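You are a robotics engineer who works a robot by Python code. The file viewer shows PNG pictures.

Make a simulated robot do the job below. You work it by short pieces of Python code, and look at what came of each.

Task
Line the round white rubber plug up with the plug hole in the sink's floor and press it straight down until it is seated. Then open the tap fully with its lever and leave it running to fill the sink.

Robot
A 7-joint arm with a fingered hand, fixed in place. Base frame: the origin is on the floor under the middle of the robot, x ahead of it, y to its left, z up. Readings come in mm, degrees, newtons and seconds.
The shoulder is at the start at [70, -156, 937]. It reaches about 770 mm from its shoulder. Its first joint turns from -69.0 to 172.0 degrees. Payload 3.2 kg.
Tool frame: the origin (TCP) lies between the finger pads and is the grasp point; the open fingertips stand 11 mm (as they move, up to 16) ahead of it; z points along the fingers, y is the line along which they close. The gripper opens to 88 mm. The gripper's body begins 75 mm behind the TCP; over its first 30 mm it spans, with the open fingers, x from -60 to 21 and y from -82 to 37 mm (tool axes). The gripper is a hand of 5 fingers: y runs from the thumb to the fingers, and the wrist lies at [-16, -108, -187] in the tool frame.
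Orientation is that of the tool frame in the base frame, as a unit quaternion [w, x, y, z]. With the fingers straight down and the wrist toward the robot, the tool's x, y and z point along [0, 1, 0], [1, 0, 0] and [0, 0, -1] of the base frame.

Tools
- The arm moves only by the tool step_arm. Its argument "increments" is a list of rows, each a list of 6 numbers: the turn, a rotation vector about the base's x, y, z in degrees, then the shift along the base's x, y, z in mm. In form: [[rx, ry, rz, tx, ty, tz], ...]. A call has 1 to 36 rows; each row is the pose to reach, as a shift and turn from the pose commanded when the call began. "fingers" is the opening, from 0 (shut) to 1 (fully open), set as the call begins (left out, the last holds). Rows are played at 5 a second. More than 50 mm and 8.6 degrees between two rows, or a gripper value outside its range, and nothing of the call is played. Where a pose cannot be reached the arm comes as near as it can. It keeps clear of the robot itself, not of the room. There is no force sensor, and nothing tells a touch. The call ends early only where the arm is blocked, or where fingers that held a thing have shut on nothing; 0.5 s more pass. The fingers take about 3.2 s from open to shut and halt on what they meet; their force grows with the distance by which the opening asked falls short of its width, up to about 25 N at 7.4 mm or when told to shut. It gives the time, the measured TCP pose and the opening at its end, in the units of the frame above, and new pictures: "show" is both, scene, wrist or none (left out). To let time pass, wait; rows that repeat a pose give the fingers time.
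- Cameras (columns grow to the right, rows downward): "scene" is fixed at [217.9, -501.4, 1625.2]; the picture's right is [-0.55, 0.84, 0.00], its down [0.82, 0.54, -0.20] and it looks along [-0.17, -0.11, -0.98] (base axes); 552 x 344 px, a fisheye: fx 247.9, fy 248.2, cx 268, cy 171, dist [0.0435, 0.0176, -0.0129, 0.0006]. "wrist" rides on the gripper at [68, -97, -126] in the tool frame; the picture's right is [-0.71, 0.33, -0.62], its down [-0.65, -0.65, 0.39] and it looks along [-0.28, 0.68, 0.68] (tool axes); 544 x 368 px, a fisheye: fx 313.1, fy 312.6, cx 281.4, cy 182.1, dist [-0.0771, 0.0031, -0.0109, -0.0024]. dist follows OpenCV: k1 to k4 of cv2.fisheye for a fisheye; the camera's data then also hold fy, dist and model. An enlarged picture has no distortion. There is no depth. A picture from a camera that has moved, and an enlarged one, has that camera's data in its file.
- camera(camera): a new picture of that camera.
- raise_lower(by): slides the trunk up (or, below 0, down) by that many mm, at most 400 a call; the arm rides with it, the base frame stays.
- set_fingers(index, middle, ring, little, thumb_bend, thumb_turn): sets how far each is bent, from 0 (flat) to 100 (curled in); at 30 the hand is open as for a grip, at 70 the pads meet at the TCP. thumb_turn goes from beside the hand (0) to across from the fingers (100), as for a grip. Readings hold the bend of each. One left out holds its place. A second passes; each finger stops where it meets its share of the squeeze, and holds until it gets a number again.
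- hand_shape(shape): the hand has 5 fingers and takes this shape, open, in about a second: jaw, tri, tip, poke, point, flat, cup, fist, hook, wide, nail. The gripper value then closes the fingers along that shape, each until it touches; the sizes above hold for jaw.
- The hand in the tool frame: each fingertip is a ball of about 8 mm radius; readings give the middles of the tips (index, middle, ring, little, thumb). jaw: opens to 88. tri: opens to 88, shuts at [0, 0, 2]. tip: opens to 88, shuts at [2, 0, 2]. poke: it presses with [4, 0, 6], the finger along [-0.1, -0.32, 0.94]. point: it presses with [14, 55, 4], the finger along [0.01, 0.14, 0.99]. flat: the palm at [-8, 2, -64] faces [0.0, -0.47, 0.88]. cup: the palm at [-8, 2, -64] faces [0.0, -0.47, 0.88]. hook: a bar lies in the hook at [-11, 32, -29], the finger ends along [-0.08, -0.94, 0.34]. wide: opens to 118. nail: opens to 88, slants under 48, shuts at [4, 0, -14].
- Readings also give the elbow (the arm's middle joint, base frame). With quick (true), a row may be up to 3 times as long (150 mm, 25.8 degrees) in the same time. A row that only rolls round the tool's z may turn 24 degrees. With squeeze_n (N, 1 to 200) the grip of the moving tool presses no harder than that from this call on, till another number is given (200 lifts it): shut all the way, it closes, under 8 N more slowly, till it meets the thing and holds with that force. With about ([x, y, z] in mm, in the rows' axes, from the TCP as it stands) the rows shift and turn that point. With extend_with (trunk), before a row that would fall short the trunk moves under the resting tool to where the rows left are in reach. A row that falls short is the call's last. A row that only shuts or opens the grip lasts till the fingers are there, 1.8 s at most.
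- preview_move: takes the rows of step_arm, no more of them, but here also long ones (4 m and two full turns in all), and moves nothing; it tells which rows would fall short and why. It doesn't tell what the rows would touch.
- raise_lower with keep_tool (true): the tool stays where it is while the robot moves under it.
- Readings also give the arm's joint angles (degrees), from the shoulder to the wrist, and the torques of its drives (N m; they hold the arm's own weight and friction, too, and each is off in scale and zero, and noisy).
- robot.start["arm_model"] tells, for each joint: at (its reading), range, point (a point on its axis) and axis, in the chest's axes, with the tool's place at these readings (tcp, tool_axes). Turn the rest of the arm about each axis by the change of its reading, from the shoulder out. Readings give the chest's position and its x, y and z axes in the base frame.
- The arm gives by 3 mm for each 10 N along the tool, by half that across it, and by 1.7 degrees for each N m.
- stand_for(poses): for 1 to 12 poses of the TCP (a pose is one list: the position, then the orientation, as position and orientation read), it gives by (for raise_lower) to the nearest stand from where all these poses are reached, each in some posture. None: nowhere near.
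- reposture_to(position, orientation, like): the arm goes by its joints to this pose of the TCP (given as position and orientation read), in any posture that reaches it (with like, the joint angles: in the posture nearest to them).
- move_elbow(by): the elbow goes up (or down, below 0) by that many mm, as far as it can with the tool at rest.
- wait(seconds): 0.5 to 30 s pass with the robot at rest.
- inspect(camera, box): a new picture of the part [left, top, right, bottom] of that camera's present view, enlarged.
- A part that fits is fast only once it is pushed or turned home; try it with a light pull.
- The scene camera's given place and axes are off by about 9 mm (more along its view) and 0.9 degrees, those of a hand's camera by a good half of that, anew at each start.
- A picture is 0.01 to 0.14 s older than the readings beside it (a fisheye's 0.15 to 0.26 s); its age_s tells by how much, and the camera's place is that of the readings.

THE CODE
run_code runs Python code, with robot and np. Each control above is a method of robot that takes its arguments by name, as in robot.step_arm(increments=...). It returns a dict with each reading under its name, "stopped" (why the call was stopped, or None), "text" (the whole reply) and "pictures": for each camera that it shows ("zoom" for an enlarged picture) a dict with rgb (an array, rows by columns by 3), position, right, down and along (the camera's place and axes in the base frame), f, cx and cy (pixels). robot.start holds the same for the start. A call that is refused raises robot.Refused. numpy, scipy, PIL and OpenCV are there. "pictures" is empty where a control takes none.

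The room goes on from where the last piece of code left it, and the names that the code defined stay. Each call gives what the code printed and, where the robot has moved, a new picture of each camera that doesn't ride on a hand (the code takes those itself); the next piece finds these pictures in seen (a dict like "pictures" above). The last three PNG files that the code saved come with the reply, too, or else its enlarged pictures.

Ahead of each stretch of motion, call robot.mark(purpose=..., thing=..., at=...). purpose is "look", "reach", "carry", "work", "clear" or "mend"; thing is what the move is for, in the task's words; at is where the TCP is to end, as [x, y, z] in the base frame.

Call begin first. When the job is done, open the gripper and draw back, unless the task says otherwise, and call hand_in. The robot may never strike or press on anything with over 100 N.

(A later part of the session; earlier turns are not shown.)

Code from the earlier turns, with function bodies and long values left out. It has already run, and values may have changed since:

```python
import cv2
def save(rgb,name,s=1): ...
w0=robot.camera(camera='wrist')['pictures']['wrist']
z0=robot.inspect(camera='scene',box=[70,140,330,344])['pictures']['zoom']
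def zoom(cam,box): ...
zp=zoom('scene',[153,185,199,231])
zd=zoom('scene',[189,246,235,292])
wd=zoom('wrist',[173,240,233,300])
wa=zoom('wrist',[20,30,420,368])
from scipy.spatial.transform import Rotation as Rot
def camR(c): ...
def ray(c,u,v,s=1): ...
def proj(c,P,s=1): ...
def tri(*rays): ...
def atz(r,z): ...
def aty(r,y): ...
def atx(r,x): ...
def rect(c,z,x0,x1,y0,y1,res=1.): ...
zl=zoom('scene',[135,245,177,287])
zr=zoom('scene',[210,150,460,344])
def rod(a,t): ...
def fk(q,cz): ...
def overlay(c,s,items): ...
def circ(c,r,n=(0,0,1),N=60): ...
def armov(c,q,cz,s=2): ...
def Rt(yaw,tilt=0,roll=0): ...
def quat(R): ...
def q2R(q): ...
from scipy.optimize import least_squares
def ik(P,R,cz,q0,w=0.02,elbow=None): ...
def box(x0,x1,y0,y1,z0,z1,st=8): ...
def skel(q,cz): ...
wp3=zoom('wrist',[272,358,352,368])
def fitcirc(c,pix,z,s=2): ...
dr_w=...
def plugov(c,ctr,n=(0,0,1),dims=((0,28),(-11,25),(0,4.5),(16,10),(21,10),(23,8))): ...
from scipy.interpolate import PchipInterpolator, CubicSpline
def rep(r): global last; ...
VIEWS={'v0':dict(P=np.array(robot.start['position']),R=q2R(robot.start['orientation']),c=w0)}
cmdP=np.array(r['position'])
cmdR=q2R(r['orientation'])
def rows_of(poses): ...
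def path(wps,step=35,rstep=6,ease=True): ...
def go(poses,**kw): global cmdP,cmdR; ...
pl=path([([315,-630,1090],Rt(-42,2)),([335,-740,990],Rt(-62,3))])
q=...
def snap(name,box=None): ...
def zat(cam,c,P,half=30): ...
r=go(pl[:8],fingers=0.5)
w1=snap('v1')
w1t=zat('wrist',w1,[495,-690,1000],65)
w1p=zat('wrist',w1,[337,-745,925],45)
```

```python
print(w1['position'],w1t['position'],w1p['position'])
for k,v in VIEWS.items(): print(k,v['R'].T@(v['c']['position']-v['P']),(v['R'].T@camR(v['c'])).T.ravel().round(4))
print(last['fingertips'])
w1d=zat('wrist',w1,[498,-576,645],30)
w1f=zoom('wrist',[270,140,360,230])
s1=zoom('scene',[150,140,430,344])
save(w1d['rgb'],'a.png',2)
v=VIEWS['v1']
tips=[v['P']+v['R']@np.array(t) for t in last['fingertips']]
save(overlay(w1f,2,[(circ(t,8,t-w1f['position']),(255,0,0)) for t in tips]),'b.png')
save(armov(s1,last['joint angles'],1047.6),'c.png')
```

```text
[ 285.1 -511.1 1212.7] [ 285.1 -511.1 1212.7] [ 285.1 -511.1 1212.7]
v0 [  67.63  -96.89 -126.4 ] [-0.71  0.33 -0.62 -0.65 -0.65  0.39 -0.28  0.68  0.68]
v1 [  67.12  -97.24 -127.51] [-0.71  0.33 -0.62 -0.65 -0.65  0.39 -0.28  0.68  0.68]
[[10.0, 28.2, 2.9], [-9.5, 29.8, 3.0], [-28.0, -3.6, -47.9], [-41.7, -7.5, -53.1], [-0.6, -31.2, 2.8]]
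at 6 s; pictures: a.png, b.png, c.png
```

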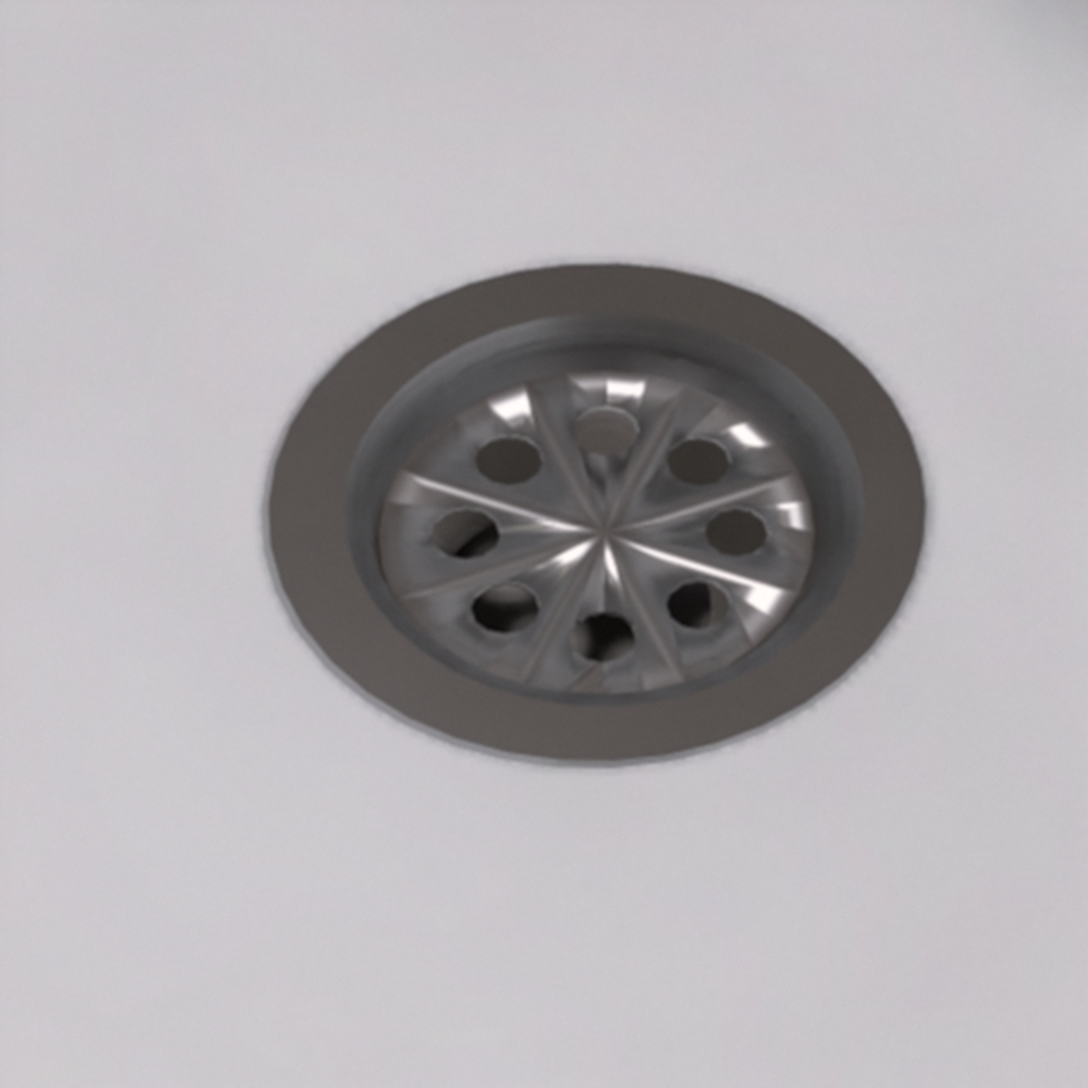

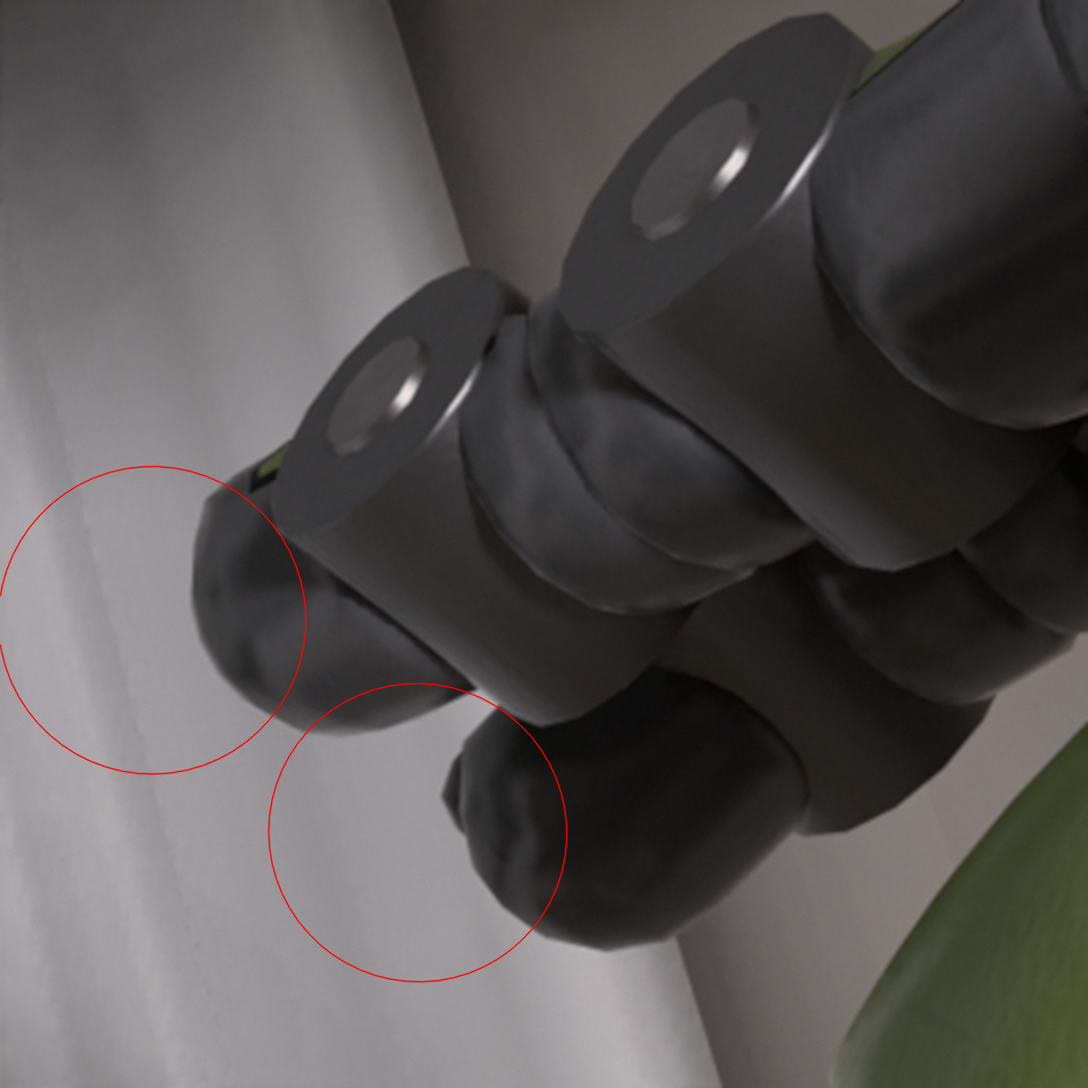

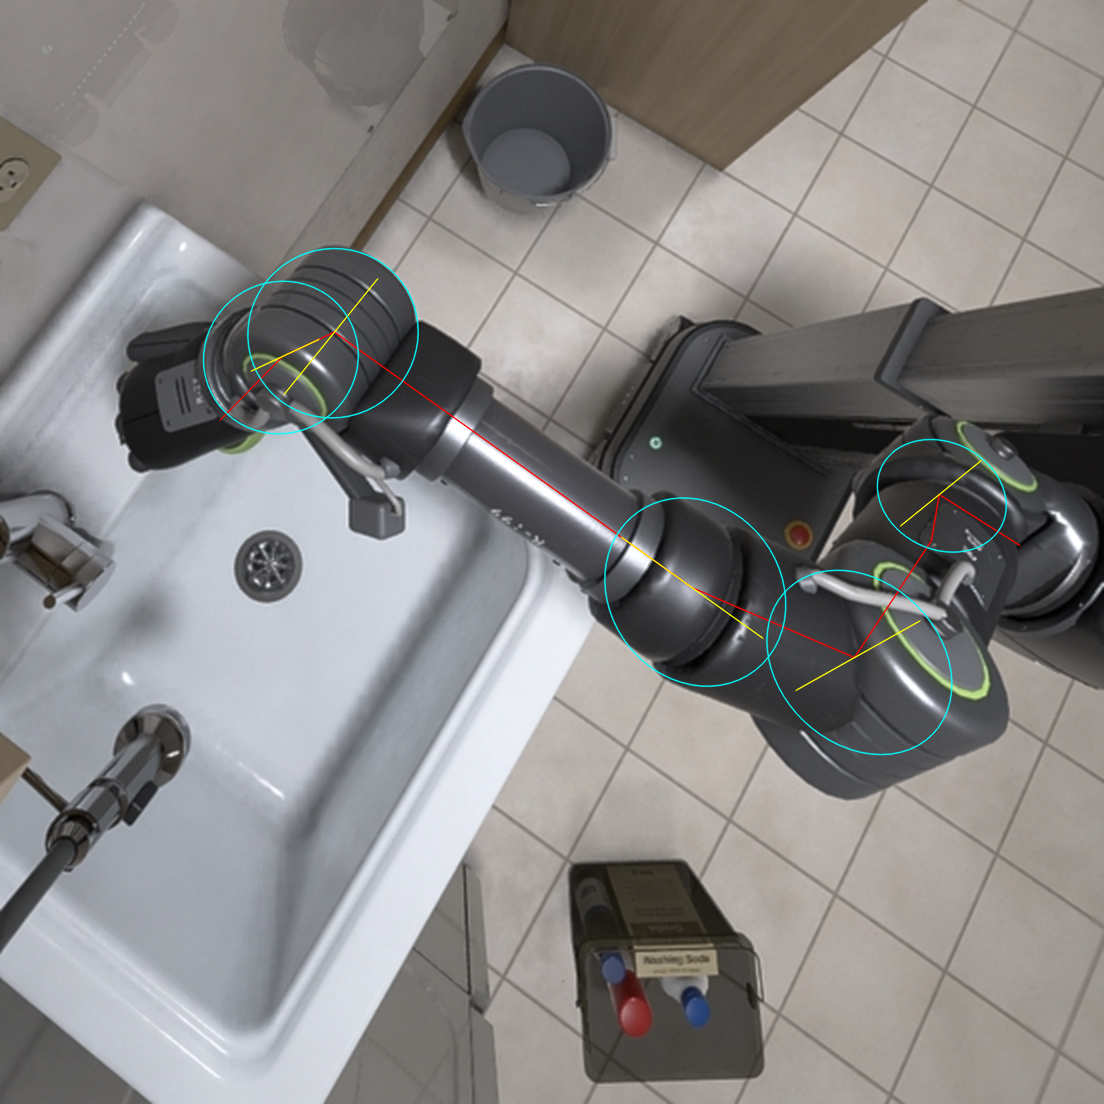

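```python
v=VIEWS['v0'];CT=v['R'].T@(w0['position']-v['P']);CR=Rot.from_matrix(v['R'].T@camR(w0)).as_matrix()
def toolpose(c):
    R=Rot.from_matrix(camR(c)).as_matrix()@CR.T;return np.array(c['position'])-R@CT,R
def corr(c,x):
    R=camR(c);R2=R@Rot.from_rotvec(np.radians(x[3:6])).as_matrix();d=dict(c)
    d['position']=np.array(c['position'])+R@x[:3];d['right'],d['down'],d['along']=R2.T;return d
def isS(c): return abs(c['position'][2]-1625.2)<.01
OBS={'strainer':[(zd,596,530),(wd,557,527),(w1d,604,531)],
 'knob':[(zp,516,546),(wp3,678,639),(w1p,667,470)],
 'lever':[(zl,456,712),(w1t,556,475)],
 'cap':[(zl,718,631),(w1t,318,720)],
 'red':[(z0,1076,988),(wa,423,187)],
 'sock1':[(z0,503,125),(wa,1001,832)],
 'sock2':[(z0,447,200),(wa,991,714)]}
TIPS=[(w1f,345,582,[9.6,28.6,2.6],2),(w1f,612,800,[-9.7,29.8,3.3],2),(w0,785,406,[9.5,50.3,-1.2],2.5)]
ZFIX={}
def BA(tipw=1.,verbose=True):
    global XS,XW,PTS
    names=list(OBS);P0=np.array([tri(*[ray(c,u,v,2) for c,u,v in OBS[n]])[0] for n in names])
    def f(x,show=False):
        xs,xw=x[:6],x[6:12];P=x[12:].reshape(-1,3);r=[xs/np.array([6,6,10,.6,.6,.6]),xw/np.array([4,4,6,.4,.4,.4])]
        for n,p in zip(names,P):
            for c,u,v in OBS[n]:
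                o,d=ray(corr(c,xs if isS(c) else xw),u,v,2);e=np.cross(p-o,d);D=np.linalg.norm(p-o)
                sg=np.sqrt((D*.7/c['f'])**2+(0 if isS(c) else .3**2+(D*.001)**2));r.append(e/sg)
                if show: print(n,p,round(np.linalg.norm(e),2))
            if n in ZFIX: r.append([(p[2]-ZFIX[n])/1.])
        for c,u,v,t,s in TIPS:
            Pt,Rr=toolpose(c);o,d=ray(corr(c,xw),u,v,s);e=np.cross(Pt+Rr@np.array(t)-o,d);r.append(tipw*e/.8)
            if show: print('tip',round(np.linalg.norm(e),2))
        return np.concatenate(r)
    s=least_squares(f,np.r_[np.zeros(12),P0.ravel()]);XS,XW=s.x[:6],s.x[6:12];PTS=dict(zip(names,s.x[12:].reshape(-1,3)))
    sd=np.sqrt(np.diag(np.linalg.inv(s.jac.T@s.jac)))
    if verbose: f(s.x,True)
    print('cost',s.cost,'XS',XS,'XW',XW,'\nsd',sd[:18])
def cc(c): return corr(c,XS if isS(c) else XW)
BA(0);BA(1)
```

```text
strainer [ 502.53 -577.26  631.68] 0.07
strainer [ 502.53 -577.26  631.68] 0.15
strainer [ 502.53 -577.26  631.68] 0.38
knob [ 338.2  -743.34  947.6 ] 0.04
knob [ 338.2  -743.34  947.6 ] 0.17
knob [ 338.2  -743.34  947.6 ] 0.16
lever [ 503.64 -672.78 1019.29] 0.1
lever [ 503.64 -672.78 1019.29] 0.43
cap [ 502.97 -664.73  956.55] 0.13
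cap [ 502.97 -664.73  956.55] 0.6
red [864.34 284.71 213.08] 0.14
red [864.34 284.71 213.08] 0.43
sock1 [ 219.25 -835.82 1103.09] 0.3
sock1 [ 219.25 -835.82 1103.09] 0.98
sock2 [ 285.34 -832.6  1105.24] 0.11
sock2 [ 285.34 -832.6  1105.24] 0.35
tip 9.92
tip 10.98
tip 10.71
cost 2.3334074456245046 XS [ 1.06 -1.45  3.26 -0.18  0.03  0.36] XW [-0.26 -2.4   1.54  0.08  0.02 -0.2 ] 
sd [ 3.78  3.91  8.58  0.22  0.34  0.42  3.29  2.92  3.65  0.28  0.23  0.27  5.64  3.25 11.54  3.2   5.05  8.27]
strainer [ 503.64 -576.82  617.29] 0.08
strainer [ 503.64 -576.82  617.29] 0.37
strainer [ 503.64 -576.82  617.29] 0.58
knob [ 338.85 -746.53  931.09] 0.05
knob [ 338.85 -746.53  931.09] 0.28
knob [ 338.85 -746.53  931.09] 0.24
lever [ 507.49 -675.15 1003.58] 0.09
lever [ 507.49 -675.15 1003.58] 0.4
cap [ 506.71 -666.85  939.82] 0.13
cap [ 506.71 -666.85  939.82] 0.58
red [873.5  297.91 186.71] 0.49
red [873.5  297.91 186.71] 1.56
sock1 [ 218.1  -842.15 1086.99] 0.46
sock1 [ 218.1  -842.15 1086.99] 1.46
sock2 [ 285.47 -838.81 1089.31] 0.13
sock2 [ 285.47 -838.81 1089.31] 0.42
tip 0.34
tip 0.68
tip 0.2
cost 7.109524042095617 XS [ 1.44 -0.6   7.53 -0.15  0.14  0.41] XW [-8.23  3.73  8.96  0.23  0.   -0.14] 
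sd [3.74 3.67 7.84 0.21 0.32 0.39 0.88 0.98 2.41 0.26 0.23 0.22 4.42 3.13 8.79 1.5  4.67 5.28]
at 6 s; pictures: none, as the robot has not moved
```

```python
w1h=zoom('wrist',[230,150,390,320])
def tipov(c,r,col=(255,0,0),raw=False):
    Pt,Rr=toolpose(c) if not isS(c) else (np.array(r['position']),q2R(r['orientation']))
    return [(circ(Pt+Rr@np.array(t),8,Pt+Rr@np.array(t)-cc(c)['position']),col) for t in r['fingertips']]
a=overlay(cc(w1h),2,tipov(w1h,last));b=dict(w1h);
im=overlay(w1h,2,tipov(w1h,last,(0,255,255)));save(np.where((a!=overlay(w1h,2,[])).any(-1,keepdims=True),a,im),'a.png')
save(np.hstack([rect(s1,0,-400,1200,-900,900,2.2),rect(wa,0,-400,1200,-900,900,2.2)]),'b.png')
```

```text
at 6 s; pictures: a.png, b.png
```

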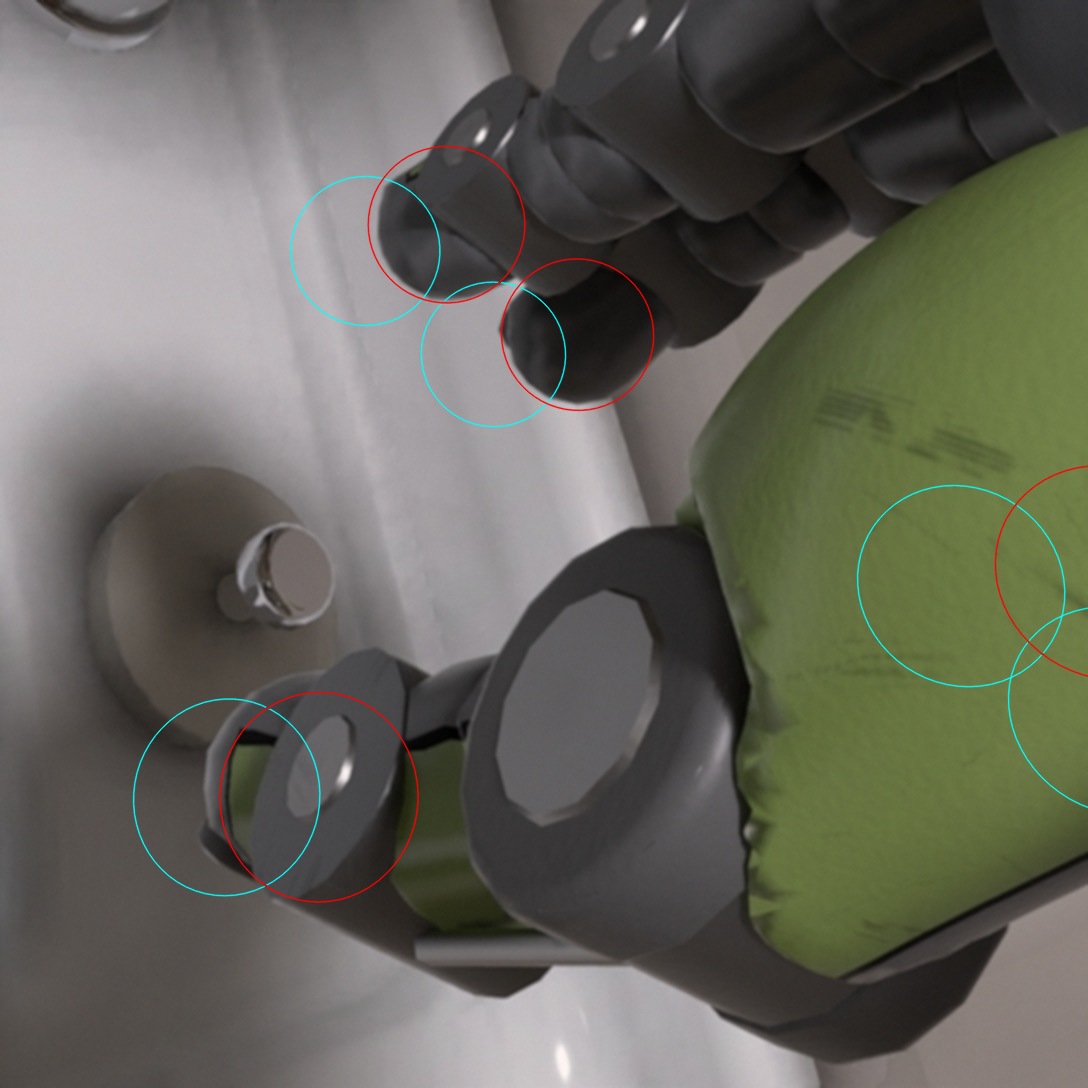

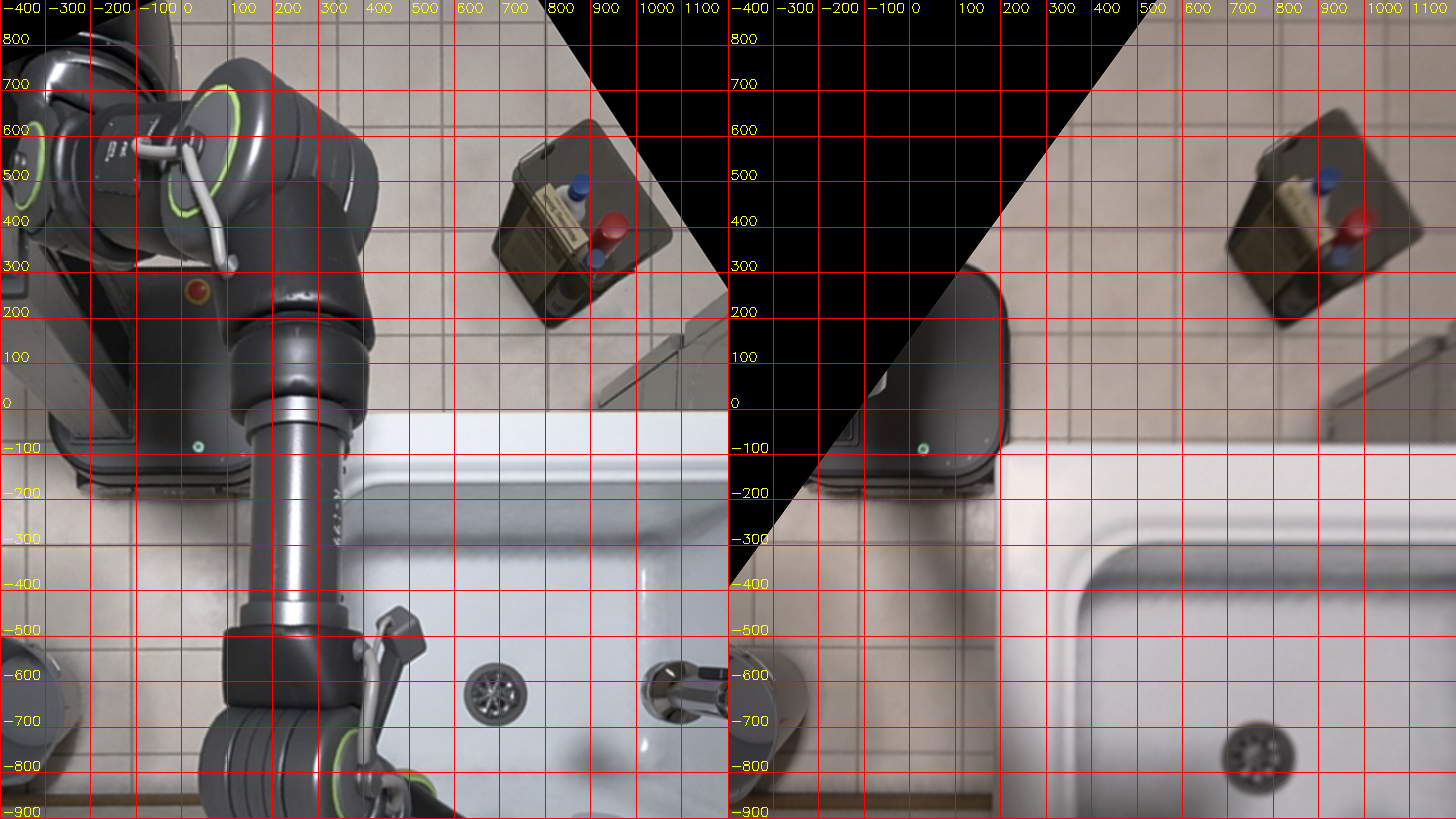

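```python
from scipy.ndimage import gaussian_filter1d, map_coordinates
def cross(c,x,y,h=45):
    g=np.asarray(c['rgb']).astype(float).mean(2);a=np.arange(-h,h+1.)
    X,Y=np.meshgrid(x+a,y+a);P=np.c_[X.ravel(),Y.ravel(),0*X.ravel()]
    if (((P-c['position'])@c['along'])<=0).any(): return
    uv=proj(c,P)
    if uv.min()<1 or uv.max()>g.shape[0]-2: return
    I=map_coordinates(g,[uv[:,1],uv[:,0]],order=3).reshape(X.shape)
    px,py=I.mean(0),I.mean(1);res=I-px[None]-py[:,None]+I.mean()
    if res.std()>2.5 or I.mean()<90: return
    o=[]
    for p in (px,py):
        d=gaussian_filter1d(p,4,order=2,mode='nearest');k=8+np.argmax(d[8:-8])
        if d[k]<.08 or abs(p[:10].mean()-p[-10:].mean())>15: return
        o.append(a[k]+.5*(d[k-1]-d[k+1])/(d[k-1]-2*d[k]+d[k+1]))
    return np.array([x+o[0],y+o[1],0])
for i in range(-2,5):
  for j in range(-4,5):
    x,y=117+229*i,165+229*j
    a=cross(wa,x,y);b=None
    for cs in (s1,z0,zr):
        b=cross(cs,x,y)
        if b is not None: break
    if a is not None and b is not None and not (x>200 and y<0):
        print(i,j,a,b);n=f't{i}_{j}';OBS[n]=[(wa,*proj(wa,a,2)[0]),(cs,*proj(cs,b,2)[0])];ZFIX[n]=0
TIPS.append((w1h,303,782,[-.3,-31,2.6],2))
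for w in (0,1):
    BA(w,False);print({k:PTS[k] for k in ('knob','strainer','lever','cap')})
```

```text
-1 -4 [-115.99 -754.34    0.  ] [-111.1  -758.07    0.  ]
cost 2.441479032594515 XS [ 1.52 -1.72  1.58 -0.17  0.    0.36] XW [-0.79 -2.36  1.77  0.1   0.05 -0.17] 
sd [ 3.51  3.53  7.16  0.2   0.26  0.39  3.06  2.89  3.59  0.27  0.22  0.26  5.14  3.06 10.6   2.96  4.33  7.2 ]
{'knob': array([ 338.76, -744.55,  945.69]), 'strainer': array([ 503.56, -577.55,  629.66]), 'lever': array([ 505.01, -673.51, 1017.96]), 'cap': array([ 504.34, -665.44,  954.92])}
cost 8.211870393043316 XS [ 1.39 -0.98 10.08 -0.18  0.11  0.24] XW [-7.64  3.97  8.56  0.26 -0.11 -0.22] 
sd [3.15 3.12 6.1  0.18 0.25 0.35 0.74 0.7  1.72 0.2  0.21 0.19 4.02 2.5  7.98 1.34 3.84 4.45]
{'knob': array([ 338.38, -744.91,  932.96]), 'strainer': array([ 502.37, -575.82,  619.16]), 'lever': array([ 505.64, -673.48, 1005.23]), 'cap': array([ 504.88, -665.22,  941.87])}
at 6 s; pictures: none, as the robot has not moved
```

```python
def cross(c,x,y,h=40):
    g=np.asarray(c['rgb']).astype(float).mean(2);a=np.arange(-h,h+1.)
    X,Y=np.meshgrid(x+a,y+a);P=np.c_[X.ravel(),Y.ravel(),0*X.ravel()]
    if (((P-c['position'])@c['along'])<=0).any(): return
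    uv=proj(c,P)
    if uv.min()<1 or uv.max()>g.shape[0]-2: return
    I=map_coordinates(g,[uv[:,1],uv[:,0]],order=3).reshape(X.shape)
    px,py=I.mean(0),I.mean(1);res=I-px[None]-py[:,None]+I.mean()
    if res.std()>4.5 or I.mean()<70: return
    o=[]
    for p in (px,py):
        d=gaussian_filter1d(p-p.mean(),4,order=2,mode='nearest');k=8+np.argmax(d[8:-8])
        if d[k]<.04 or abs(p[:10].mean()-p[-10:].mean())>15: return
        o.append(a[k]+.5*(d[k-1]-d[k+1])/(d[k-1]-2*d[k]+d[k+1]))
    return np.array([x+o[0],y+o[1],0])
for i in range(-2,5):
  for j in range(-4,5):
    x,y=117+229*i,165+229*j
    if x>200 and y<0: continue
    a=cross(wa,x,y);b=None
    for cs in (s1,z0,zr):
        b=cross(cs,x,y)
        if b is not None: break
    if a is not None and b is not None:
        print(i,j,a,b)
        if np.linalg.norm(a-b)<20: n=f't{i}_{j}';OBS[n]=[(wa,*proj(wa,a,2)[0]),(cs,*proj(cs,b,2)[0])];ZFIX[n]=0
for w in (0,1):
    BA(w,w==1);print({k:PTS[k] for k in ('knob','strainer','lever','cap')})
```

```text
-1 -4 [-116.01 -754.37    0.  ] [-111.1  -758.09    0.  ]
-1 -3 [-114.41 -523.52    0.  ] [-111.96 -528.05    0.  ]
1 0 [351.52 165.91   0.  ] [344.72 162.83   0.  ]
1 1 [352.74 396.44   0.  ] [343.51 392.25   0.  ]
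2 0 [581.92 165.01   0.  ] [573.96 163.68   0.  ]
2 1 [582.96 395.33   0.  ] [572.74 392.96   0.  ]
2 2 [584.34 625.77   0.  ] [571.55 622.15   0.  ]
cost 2.6612166183420376 XS [ 1.17 -1.39  0.61 -0.17  0.06  0.42] XW [-1.11 -2.35  2.13  0.11  0.02 -0.18] 
sd [3.1  3.3  6.36 0.19 0.2  0.35 2.94 2.85 3.46 0.26 0.21 0.26 4.81 2.99 9.91 2.77 3.64 6.32]
{'knob': array([ 339.17, -744.95,  944.58]), 'strainer': array([ 504.51, -577.53,  627.47]), 'lever': array([ 506.12, -674.03, 1016.71]), 'cap': array([ 505.46, -665.91,  953.41])}
strainer [ 502.78 -575.87  618.27] 0.07
strainer [ 502.78 -575.87  618.27] 0.47
strainer [ 502.78 -575.87  618.27] 0.6
knob [ 338.36 -744.64  933.17] 0.04
knob [ 338.36 -744.64  933.17] 0.24
knob [ 338.36 -744.64  933.17] 0.22
lever [ 505.52 -673.36 1005.35] 0.09
lever [ 505.52 -673.36 1005.35] 0.39
cap [ 504.81 -665.12  941.98] 0.13
cap [ 504.81 -665.12  941.98] 0.59
red [871.28 299.4  185.71] 0.21
red [871.28 299.4  185.71] 0.69
sock1 [ 218.6  -839.4  1088.65] 0.47
sock1 [ 218.6  -839.4  1088.65] 1.5
sock2 [ 285.43 -836.03 1090.84] 0.18
sock2 [ 285.43 -836.03 1090.84] 0.57
t-1_-4 [-109.1  -751.04    0.  ] 1.23
t-1_-4 [-109.1  -751.04    0.  ] 0.37
t-1_-3 [-108.97 -522.6     0.  ] 1.04
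t-1_-3 [-108.97 -522.6     0.  ] 0.33
t1_0 [348.24 162.75   0.  ] 0.58
t1_0 [348.24 162.75   0.  ] 0.17
t1_1 [348.15 391.34   0.  ] 0.46
t1_1 [348.15 391.34   0.  ] 0.13
t2_0 [576.53 162.86   0.  ] 0.75
t2_0 [576.53 162.86   0.  ] 0.24
t2_1 [576.46 391.36   0.  ] 0.41
t2_1 [576.46 391.36   0.  ] 0.13
t2_2 [576.49 619.96   0.  ] 0.3
t2_2 [576.49 619.96   0.  ] 0.09
tip 0.54
tip 0.86
tip 0.23
tip 0.94
cost 8.288096886540782 XS [ 1.51 -0.91 10.53 -0.2   0.1   0.27] XW [-7.59  3.99  8.6   0.27 -0.12 -0.22] 
sd [2.74 2.74 5.06 0.17 0.18 0.3  0.71 0.68 1.7  0.2  0.2  0.19 3.72 2.43 7.41 1.27 3.3  3.94]
{'knob': array([ 338.36, -744.64,  933.17]), 'strainer': array([ 502.78, -575.87,  618.27]), 'lever': array([ 505.52, -673.36, 1005.35]), 'cap': array([ 504.81, -665.12,  941.98])}
at 6 s; pictures: none, as the robot has not moved
```

```python
RG_=Rt(-62,3)
r=go(path([([333,-728,1015],Rt(-59,3)),([338.5,-744.7,972],RG_)],step=30))
w2=snap('v2');print(toolpose(w2)[0],last['fingertips'])
w2h=zoom('wrist',[230,150,390,320])
w2t=zat('wrist',cc(w2),[505,-680,985],50)
w2d=zat('wrist',cc(w2),PTS['strainer'],30)
save(w2h['rgb'],'a.png',2);save(w2t['rgb'],'b.png',2);save(w2d['rgb'],'c.png',2)
```

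```text
{'stopped': None, 'time_s': 7.8, 'position': [337.1, -742.6, 973.4], 'orientation': [0.026, 0.97, 0.243, 0.004], 'width': 42.4, 'bend': [51.0, 50.0, 96.0, 96.0, 50.0, 100.0], 'joint angles': [120.4, 43.4, -88.1, 39.7, -105.3, 55.4, 153.5], 'joint torques': [7.87, -6.51, -4.59, -3.2, 0.14, -0.66, 0.05], 'elbow': [206.1, -349.0, 1126.0], 'chest position': [1.1, -2.6, 1047.6]}
err [-1.4  2.1  1.4] [-0.13  0.25  0.12]
[ 337.56 -742.6   973.27] [[10.0, 28.2, 2.9], [-9.5, 29.8, 3.0], [-28.0, -3.6, -47.9], [-41.7, -7.5, -53.1], [-0.6, -31.2, 2.8]]
at 8 s; pictures: scene, a.png, b.png, c.png
```

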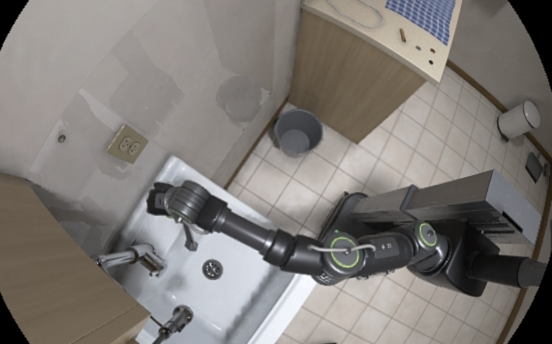

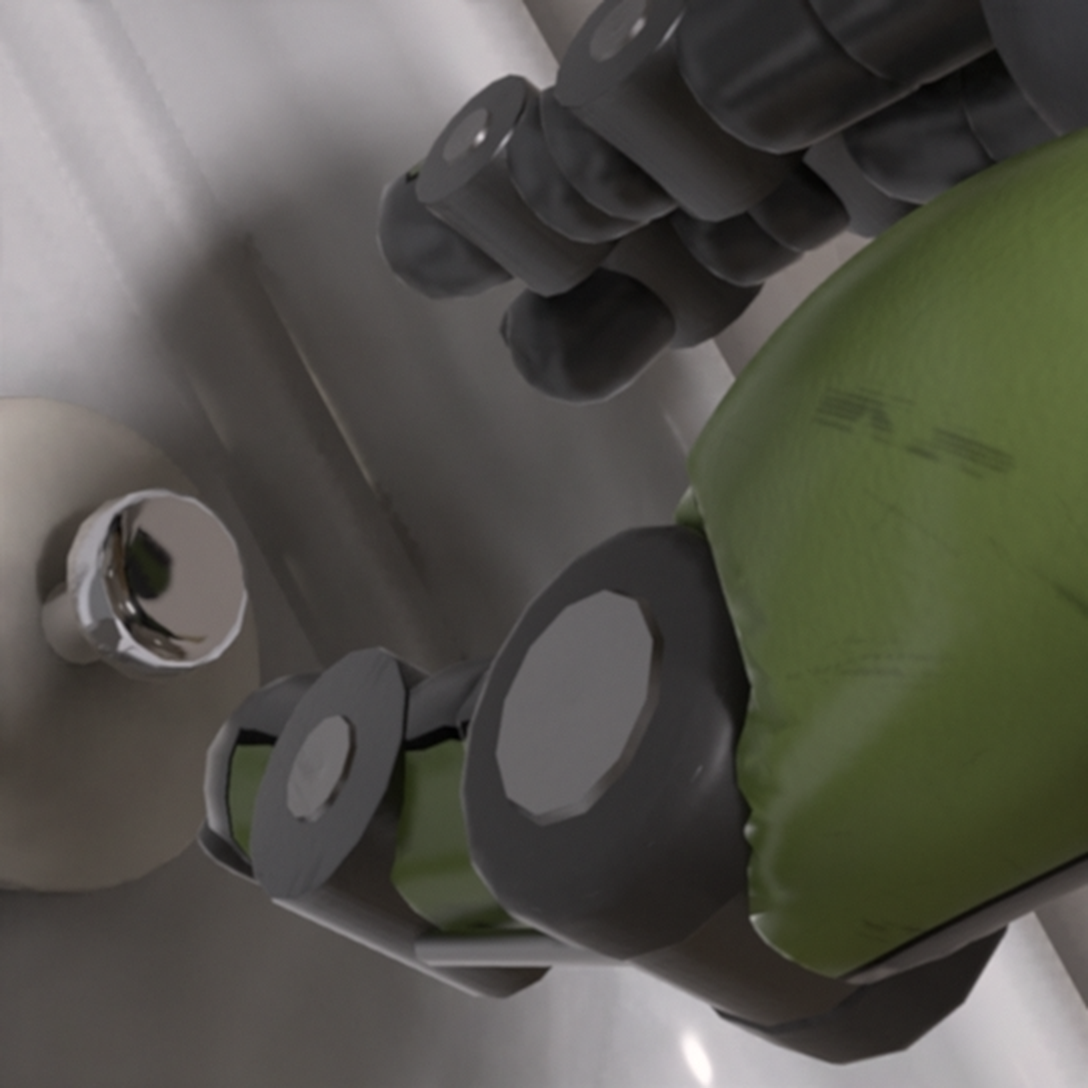

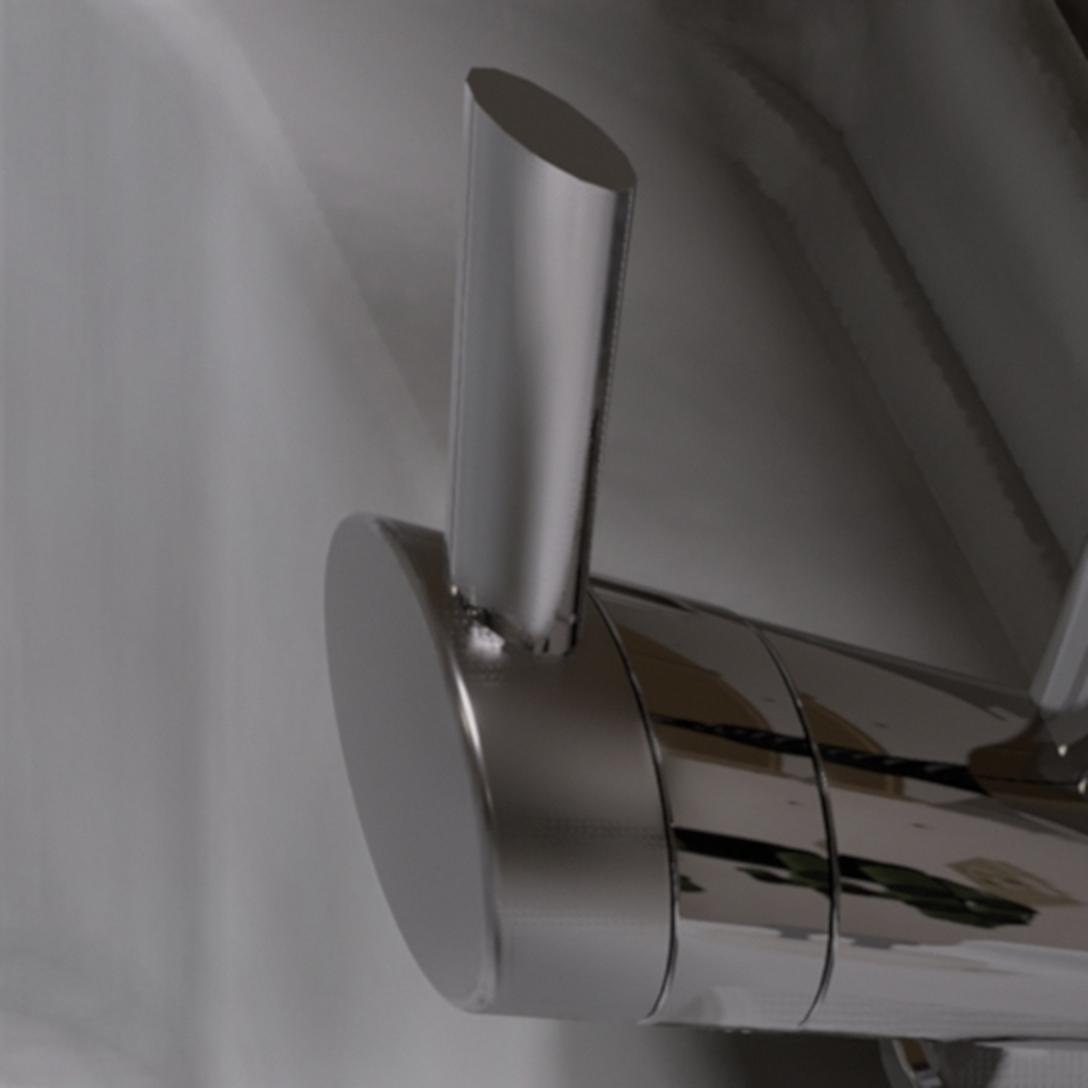

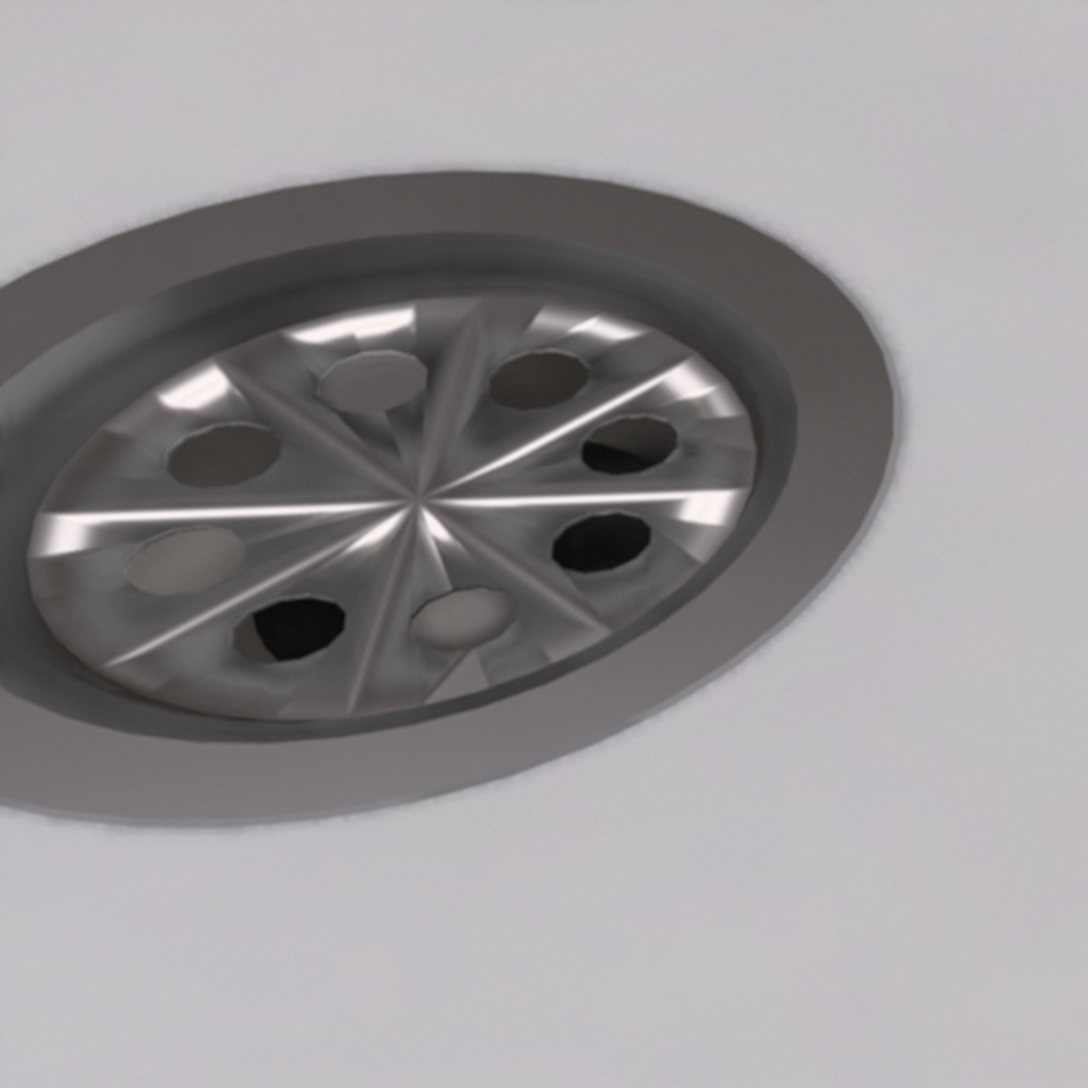

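```python
OBS['knob'].append((w2h,182,570));OBS['lever'].append((w2t,551,130));OBS['cap'].append((w2t,404,762));OBS['strainer'].append((w2d,416,501))
for w in (0,1):
    BA(w,w==1);print({k:PTS[k] for k in ('knob','strainer','lever','cap')})
    Pt,Rr=toolpose(w2);print('knob in tool',Rr.T@(PTS['knob']-Pt),'camshift tool',CR@XW[:3])
s2=zoom('scene',[135,170,215,250])
save(overlay(cc(s2),2,tipov(s2,last)+[(cc(w2)['position'],(255,0,0)),(w2['position'],(0,255,255))]),'a.png')
save(overlay(cc(z0),2,tipov(z0,robot.start)),'b.png')
```

```text
cost 6.562474501076935 XS [ 0.57 -2.65 -8.83 -0.15  0.08  0.51] XW [-2.25 -3.27  3.99  0.12 -0.   -0.08] 
sd [2.71 2.75 5.04 0.16 0.17 0.28 2.81 2.43 3.22 0.21 0.16 0.2  2.65 2.48 5.85 1.67 2.08 4.6 ]
{'knob': array([ 343.12, -752.68,  933.56]), 'strainer': array([ 513.26, -580.37,  608.33]), 'lever': array([ 514.95, -679.66, 1008.61]), 'cap': array([ 514.04, -671.25,  944.02])}
knob in tool [ 0.33  9.48 40.24] camshift tool [2.61 4.1  2.83]
strainer [ 510.07 -578.55  601.28] 0.09
strainer [ 510.07 -578.55  601.28] 1.11
strainer [ 510.07 -578.55  601.28] 1.52
strainer [ 510.07 -578.55  601.28] 0.42
knob [ 340.71 -751.28  924.45] 0.12
knob [ 340.71 -751.28  924.45] 0.29
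knob [ 340.71 -751.28  924.45] 0.55
knob [ 340.71 -751.28  924.45] 0.31
lever [ 512.07 -678.57  999.1 ] 0.12
lever [ 512.07 -678.57  999.1 ] 0.56
lever [ 512.07 -678.57  999.1 ] 0.21
cap [ 511.21 -670.03  934.61] 0.16
cap [ 511.21 -670.03  934.61] 0.4
cap [ 511.21 -670.03  934.61] 0.22
red [893.62 322.55 151.5 ] 0.11
red [893.62 322.55 151.5 ] 0.36
sock1 [ 217.97 -849.3  1082.1 ] 0.73
sock1 [ 217.97 -849.3  1082.1 ] 2.3
sock2 [ 286.6  -846.04 1084.31] 0.32
sock2 [ 286.6  -846.04 1084.31] 1.01
t-1_-4 [-110.61 -750.1    -0.01] 3.12
t-1_-4 [-110.61 -750.1    -0.01] 0.92
t-1_-3 [-109.99 -520.78   -0.01] 2.36
t-1_-3 [-109.99 -520.78   -0.01] 0.73
t1_0 [350.66 166.57  -0.  ] 0.5
t1_0 [350.66 166.57  -0.  ] 0.15
t1_1 [351.13 396.37  -0.  ] 1.11
t1_1 [351.13 396.37  -0.  ] 0.31
t2_0 [579.97 166.18  -0.  ] 1.2
t2_0 [579.97 166.18  -0.  ] 0.38
t2_1 [580.51 395.89  -0.  ] 1.53
t2_1 [580.51 395.89  -0.  ] 0.47
t2_2 [581.16 625.8   -0.  ] 1.81
t2_2 [581.16 625.8   -0.  ] 0.54
tip 0.5
tip 0.78
tip 0.17
tip 1.13
cost 12.847243986399306 XS [ 1.01 -3.25  2.27 -0.24  0.16  0.41] XW [-7.26  3.95  9.59  0.27 -0.21 -0.06] 
sd [2.36 2.31 3.01 0.14 0.15 0.23 0.52 0.59 1.58 0.16 0.13 0.15 1.95 1.88 3.73 0.51 1.7  1.9 ]
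{'knob': array([ 340.71, -751.28,  924.45]), 'strainer': array([ 510.07, -578.55,  601.28]), 'lever': array([ 512.07, -678.57,  999.1 ]), 'cap': array([ 511.21, -670.03,  934.61])}
knob in tool [-1.11  6.65 49.22] camshift tool [-0.11  1.55 12.57]
at 8 s; pictures: a.png, b.png
```

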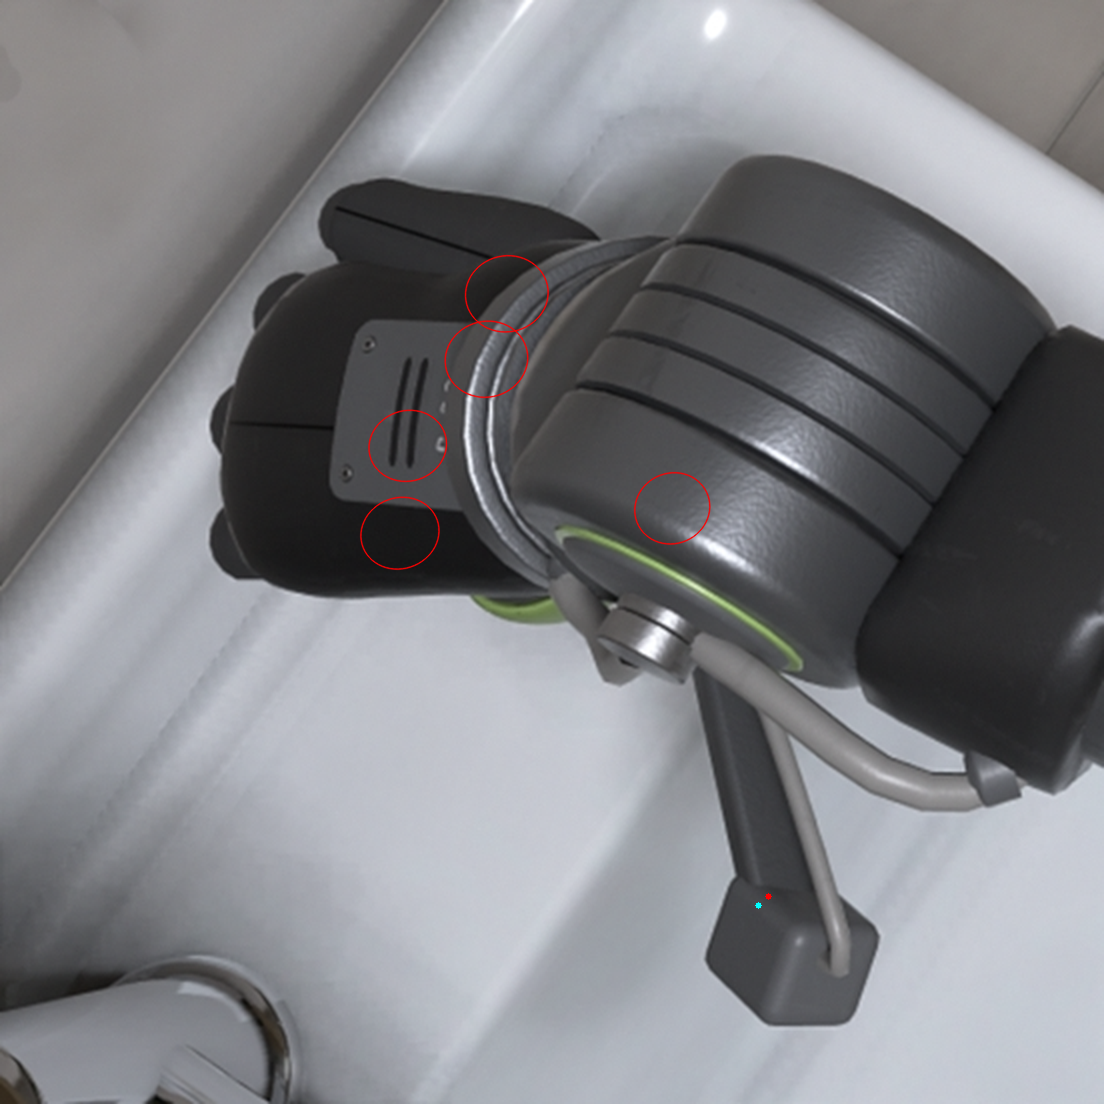

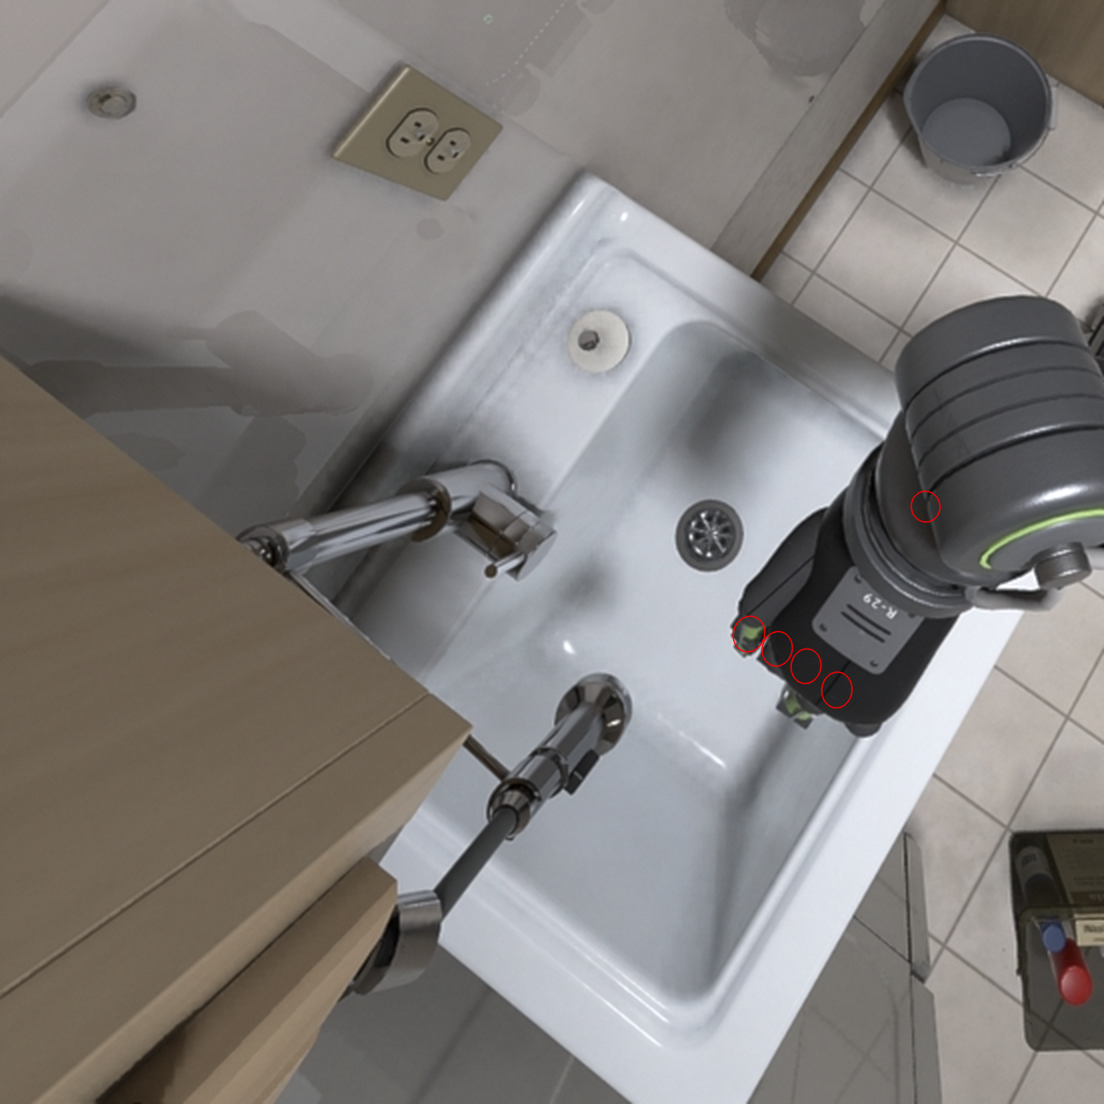

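```python
w2p=zat('wrist',cc(w2),[340,-750,903],55)
def edges(c,P,w=6,sign=0,thr=2.,sig=1.):
    g=cv2.GaussianBlur(np.asarray(c['rgb']).astype(np.float32),(0,0),sig)
    uv=proj(c,P);t=np.roll(uv,-1,0)-np.roll(uv,1,0);n=np.c_[t[:,1],-t[:,0]];n/=np.linalg.norm(n,axis=1)[:,None]
    if ((uv-uv.mean(0))*n).sum()<0:n=-n
    a=np.arange(-w,w+.01,.25);out=[]
    for p,nn in zip(uv,n):
        s=p+a[:,None]*nn
        if s.min()<3 or s.max()>g.shape[0]-4: continue
        I=np.stack([map_coordinates(g[...,k],[s[:,1],s[:,0]],order=1) for k in range(3)],1)
        d=gaussian_filter1d(I,2,axis=0,order=1,mode='nearest')*4
        m=np.linalg.norm(d,axis=1)/1.73 if sign==0 else sign*d.mean(1)
        k=np.argmax(m)
        if m[k]>thr and 1<k<len(a)-2: out.append(s[k])
    return np.array(out)
def ell(pix,s=2,N=60):
    (cx,cy),(a,b),an=cv2.fitEllipse(((np.array(pix,np.float32)+.5)/s-.5));t=np.linspace(0,2*np.pi,N,endpoint=False);an=np.radians(an)
    return np.c_[cx+a/2*np.cos(t)*np.cos(an)-b/2*np.sin(t)*np.sin(an),cy+a/2*np.cos(t)*np.sin(an)+b/2*np.sin(t)*np.cos(an)]
def edges_px(c,pix,**k):
    P=np.array([ray(c,u,v)[0]+100*ray(c,u,v)[1] for u,v in ell(pix)]);return edges(c,P,**k)
def showpts(L,name):
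    ims=[]
    for c,E in L:
        im=np.ascontiguousarray(np.asarray(c['rgb']).astype(np.uint8)[:544,:544]).copy()
        for p in E: cv2.circle(im,(int(round(p[0])),int(round(p[1]))),1,(255,0,0),-1)
        ims.append(im)
    while len(ims)%2: ims.append(0*ims[0])
    save(np.vstack([np.hstack(ims[i:i+2]) for i in range(0,len(ims),2)]),name)
CIR={'ring':[(zd,edges_px(zd,[(595,340),(394,550),(575,745),(774,530),(450,400),(715,685)],w=4,sign=1,thr=5)),
 (wd,edges_px(wd,dr_w,w=3,sign=1,thr=5)),
 (w1d,edges_px(w1d,[(605,263),(270,515),(595,760),(925,505),(370,335),(830,682)],w=4,sign=1,thr=5)),
 (w2d,edges_px(w2d,[(470,171),(893,410),(200,820),(0,289),(700,680),(750,222),(0,802),(500,772)],w=4,sign=1,thr=5))]}
showpts(CIR['ring'],'a.png');save(w2p['rgb'],'b.png',2)
```

```text
at 8 s; pictures: a.png, b.png
```

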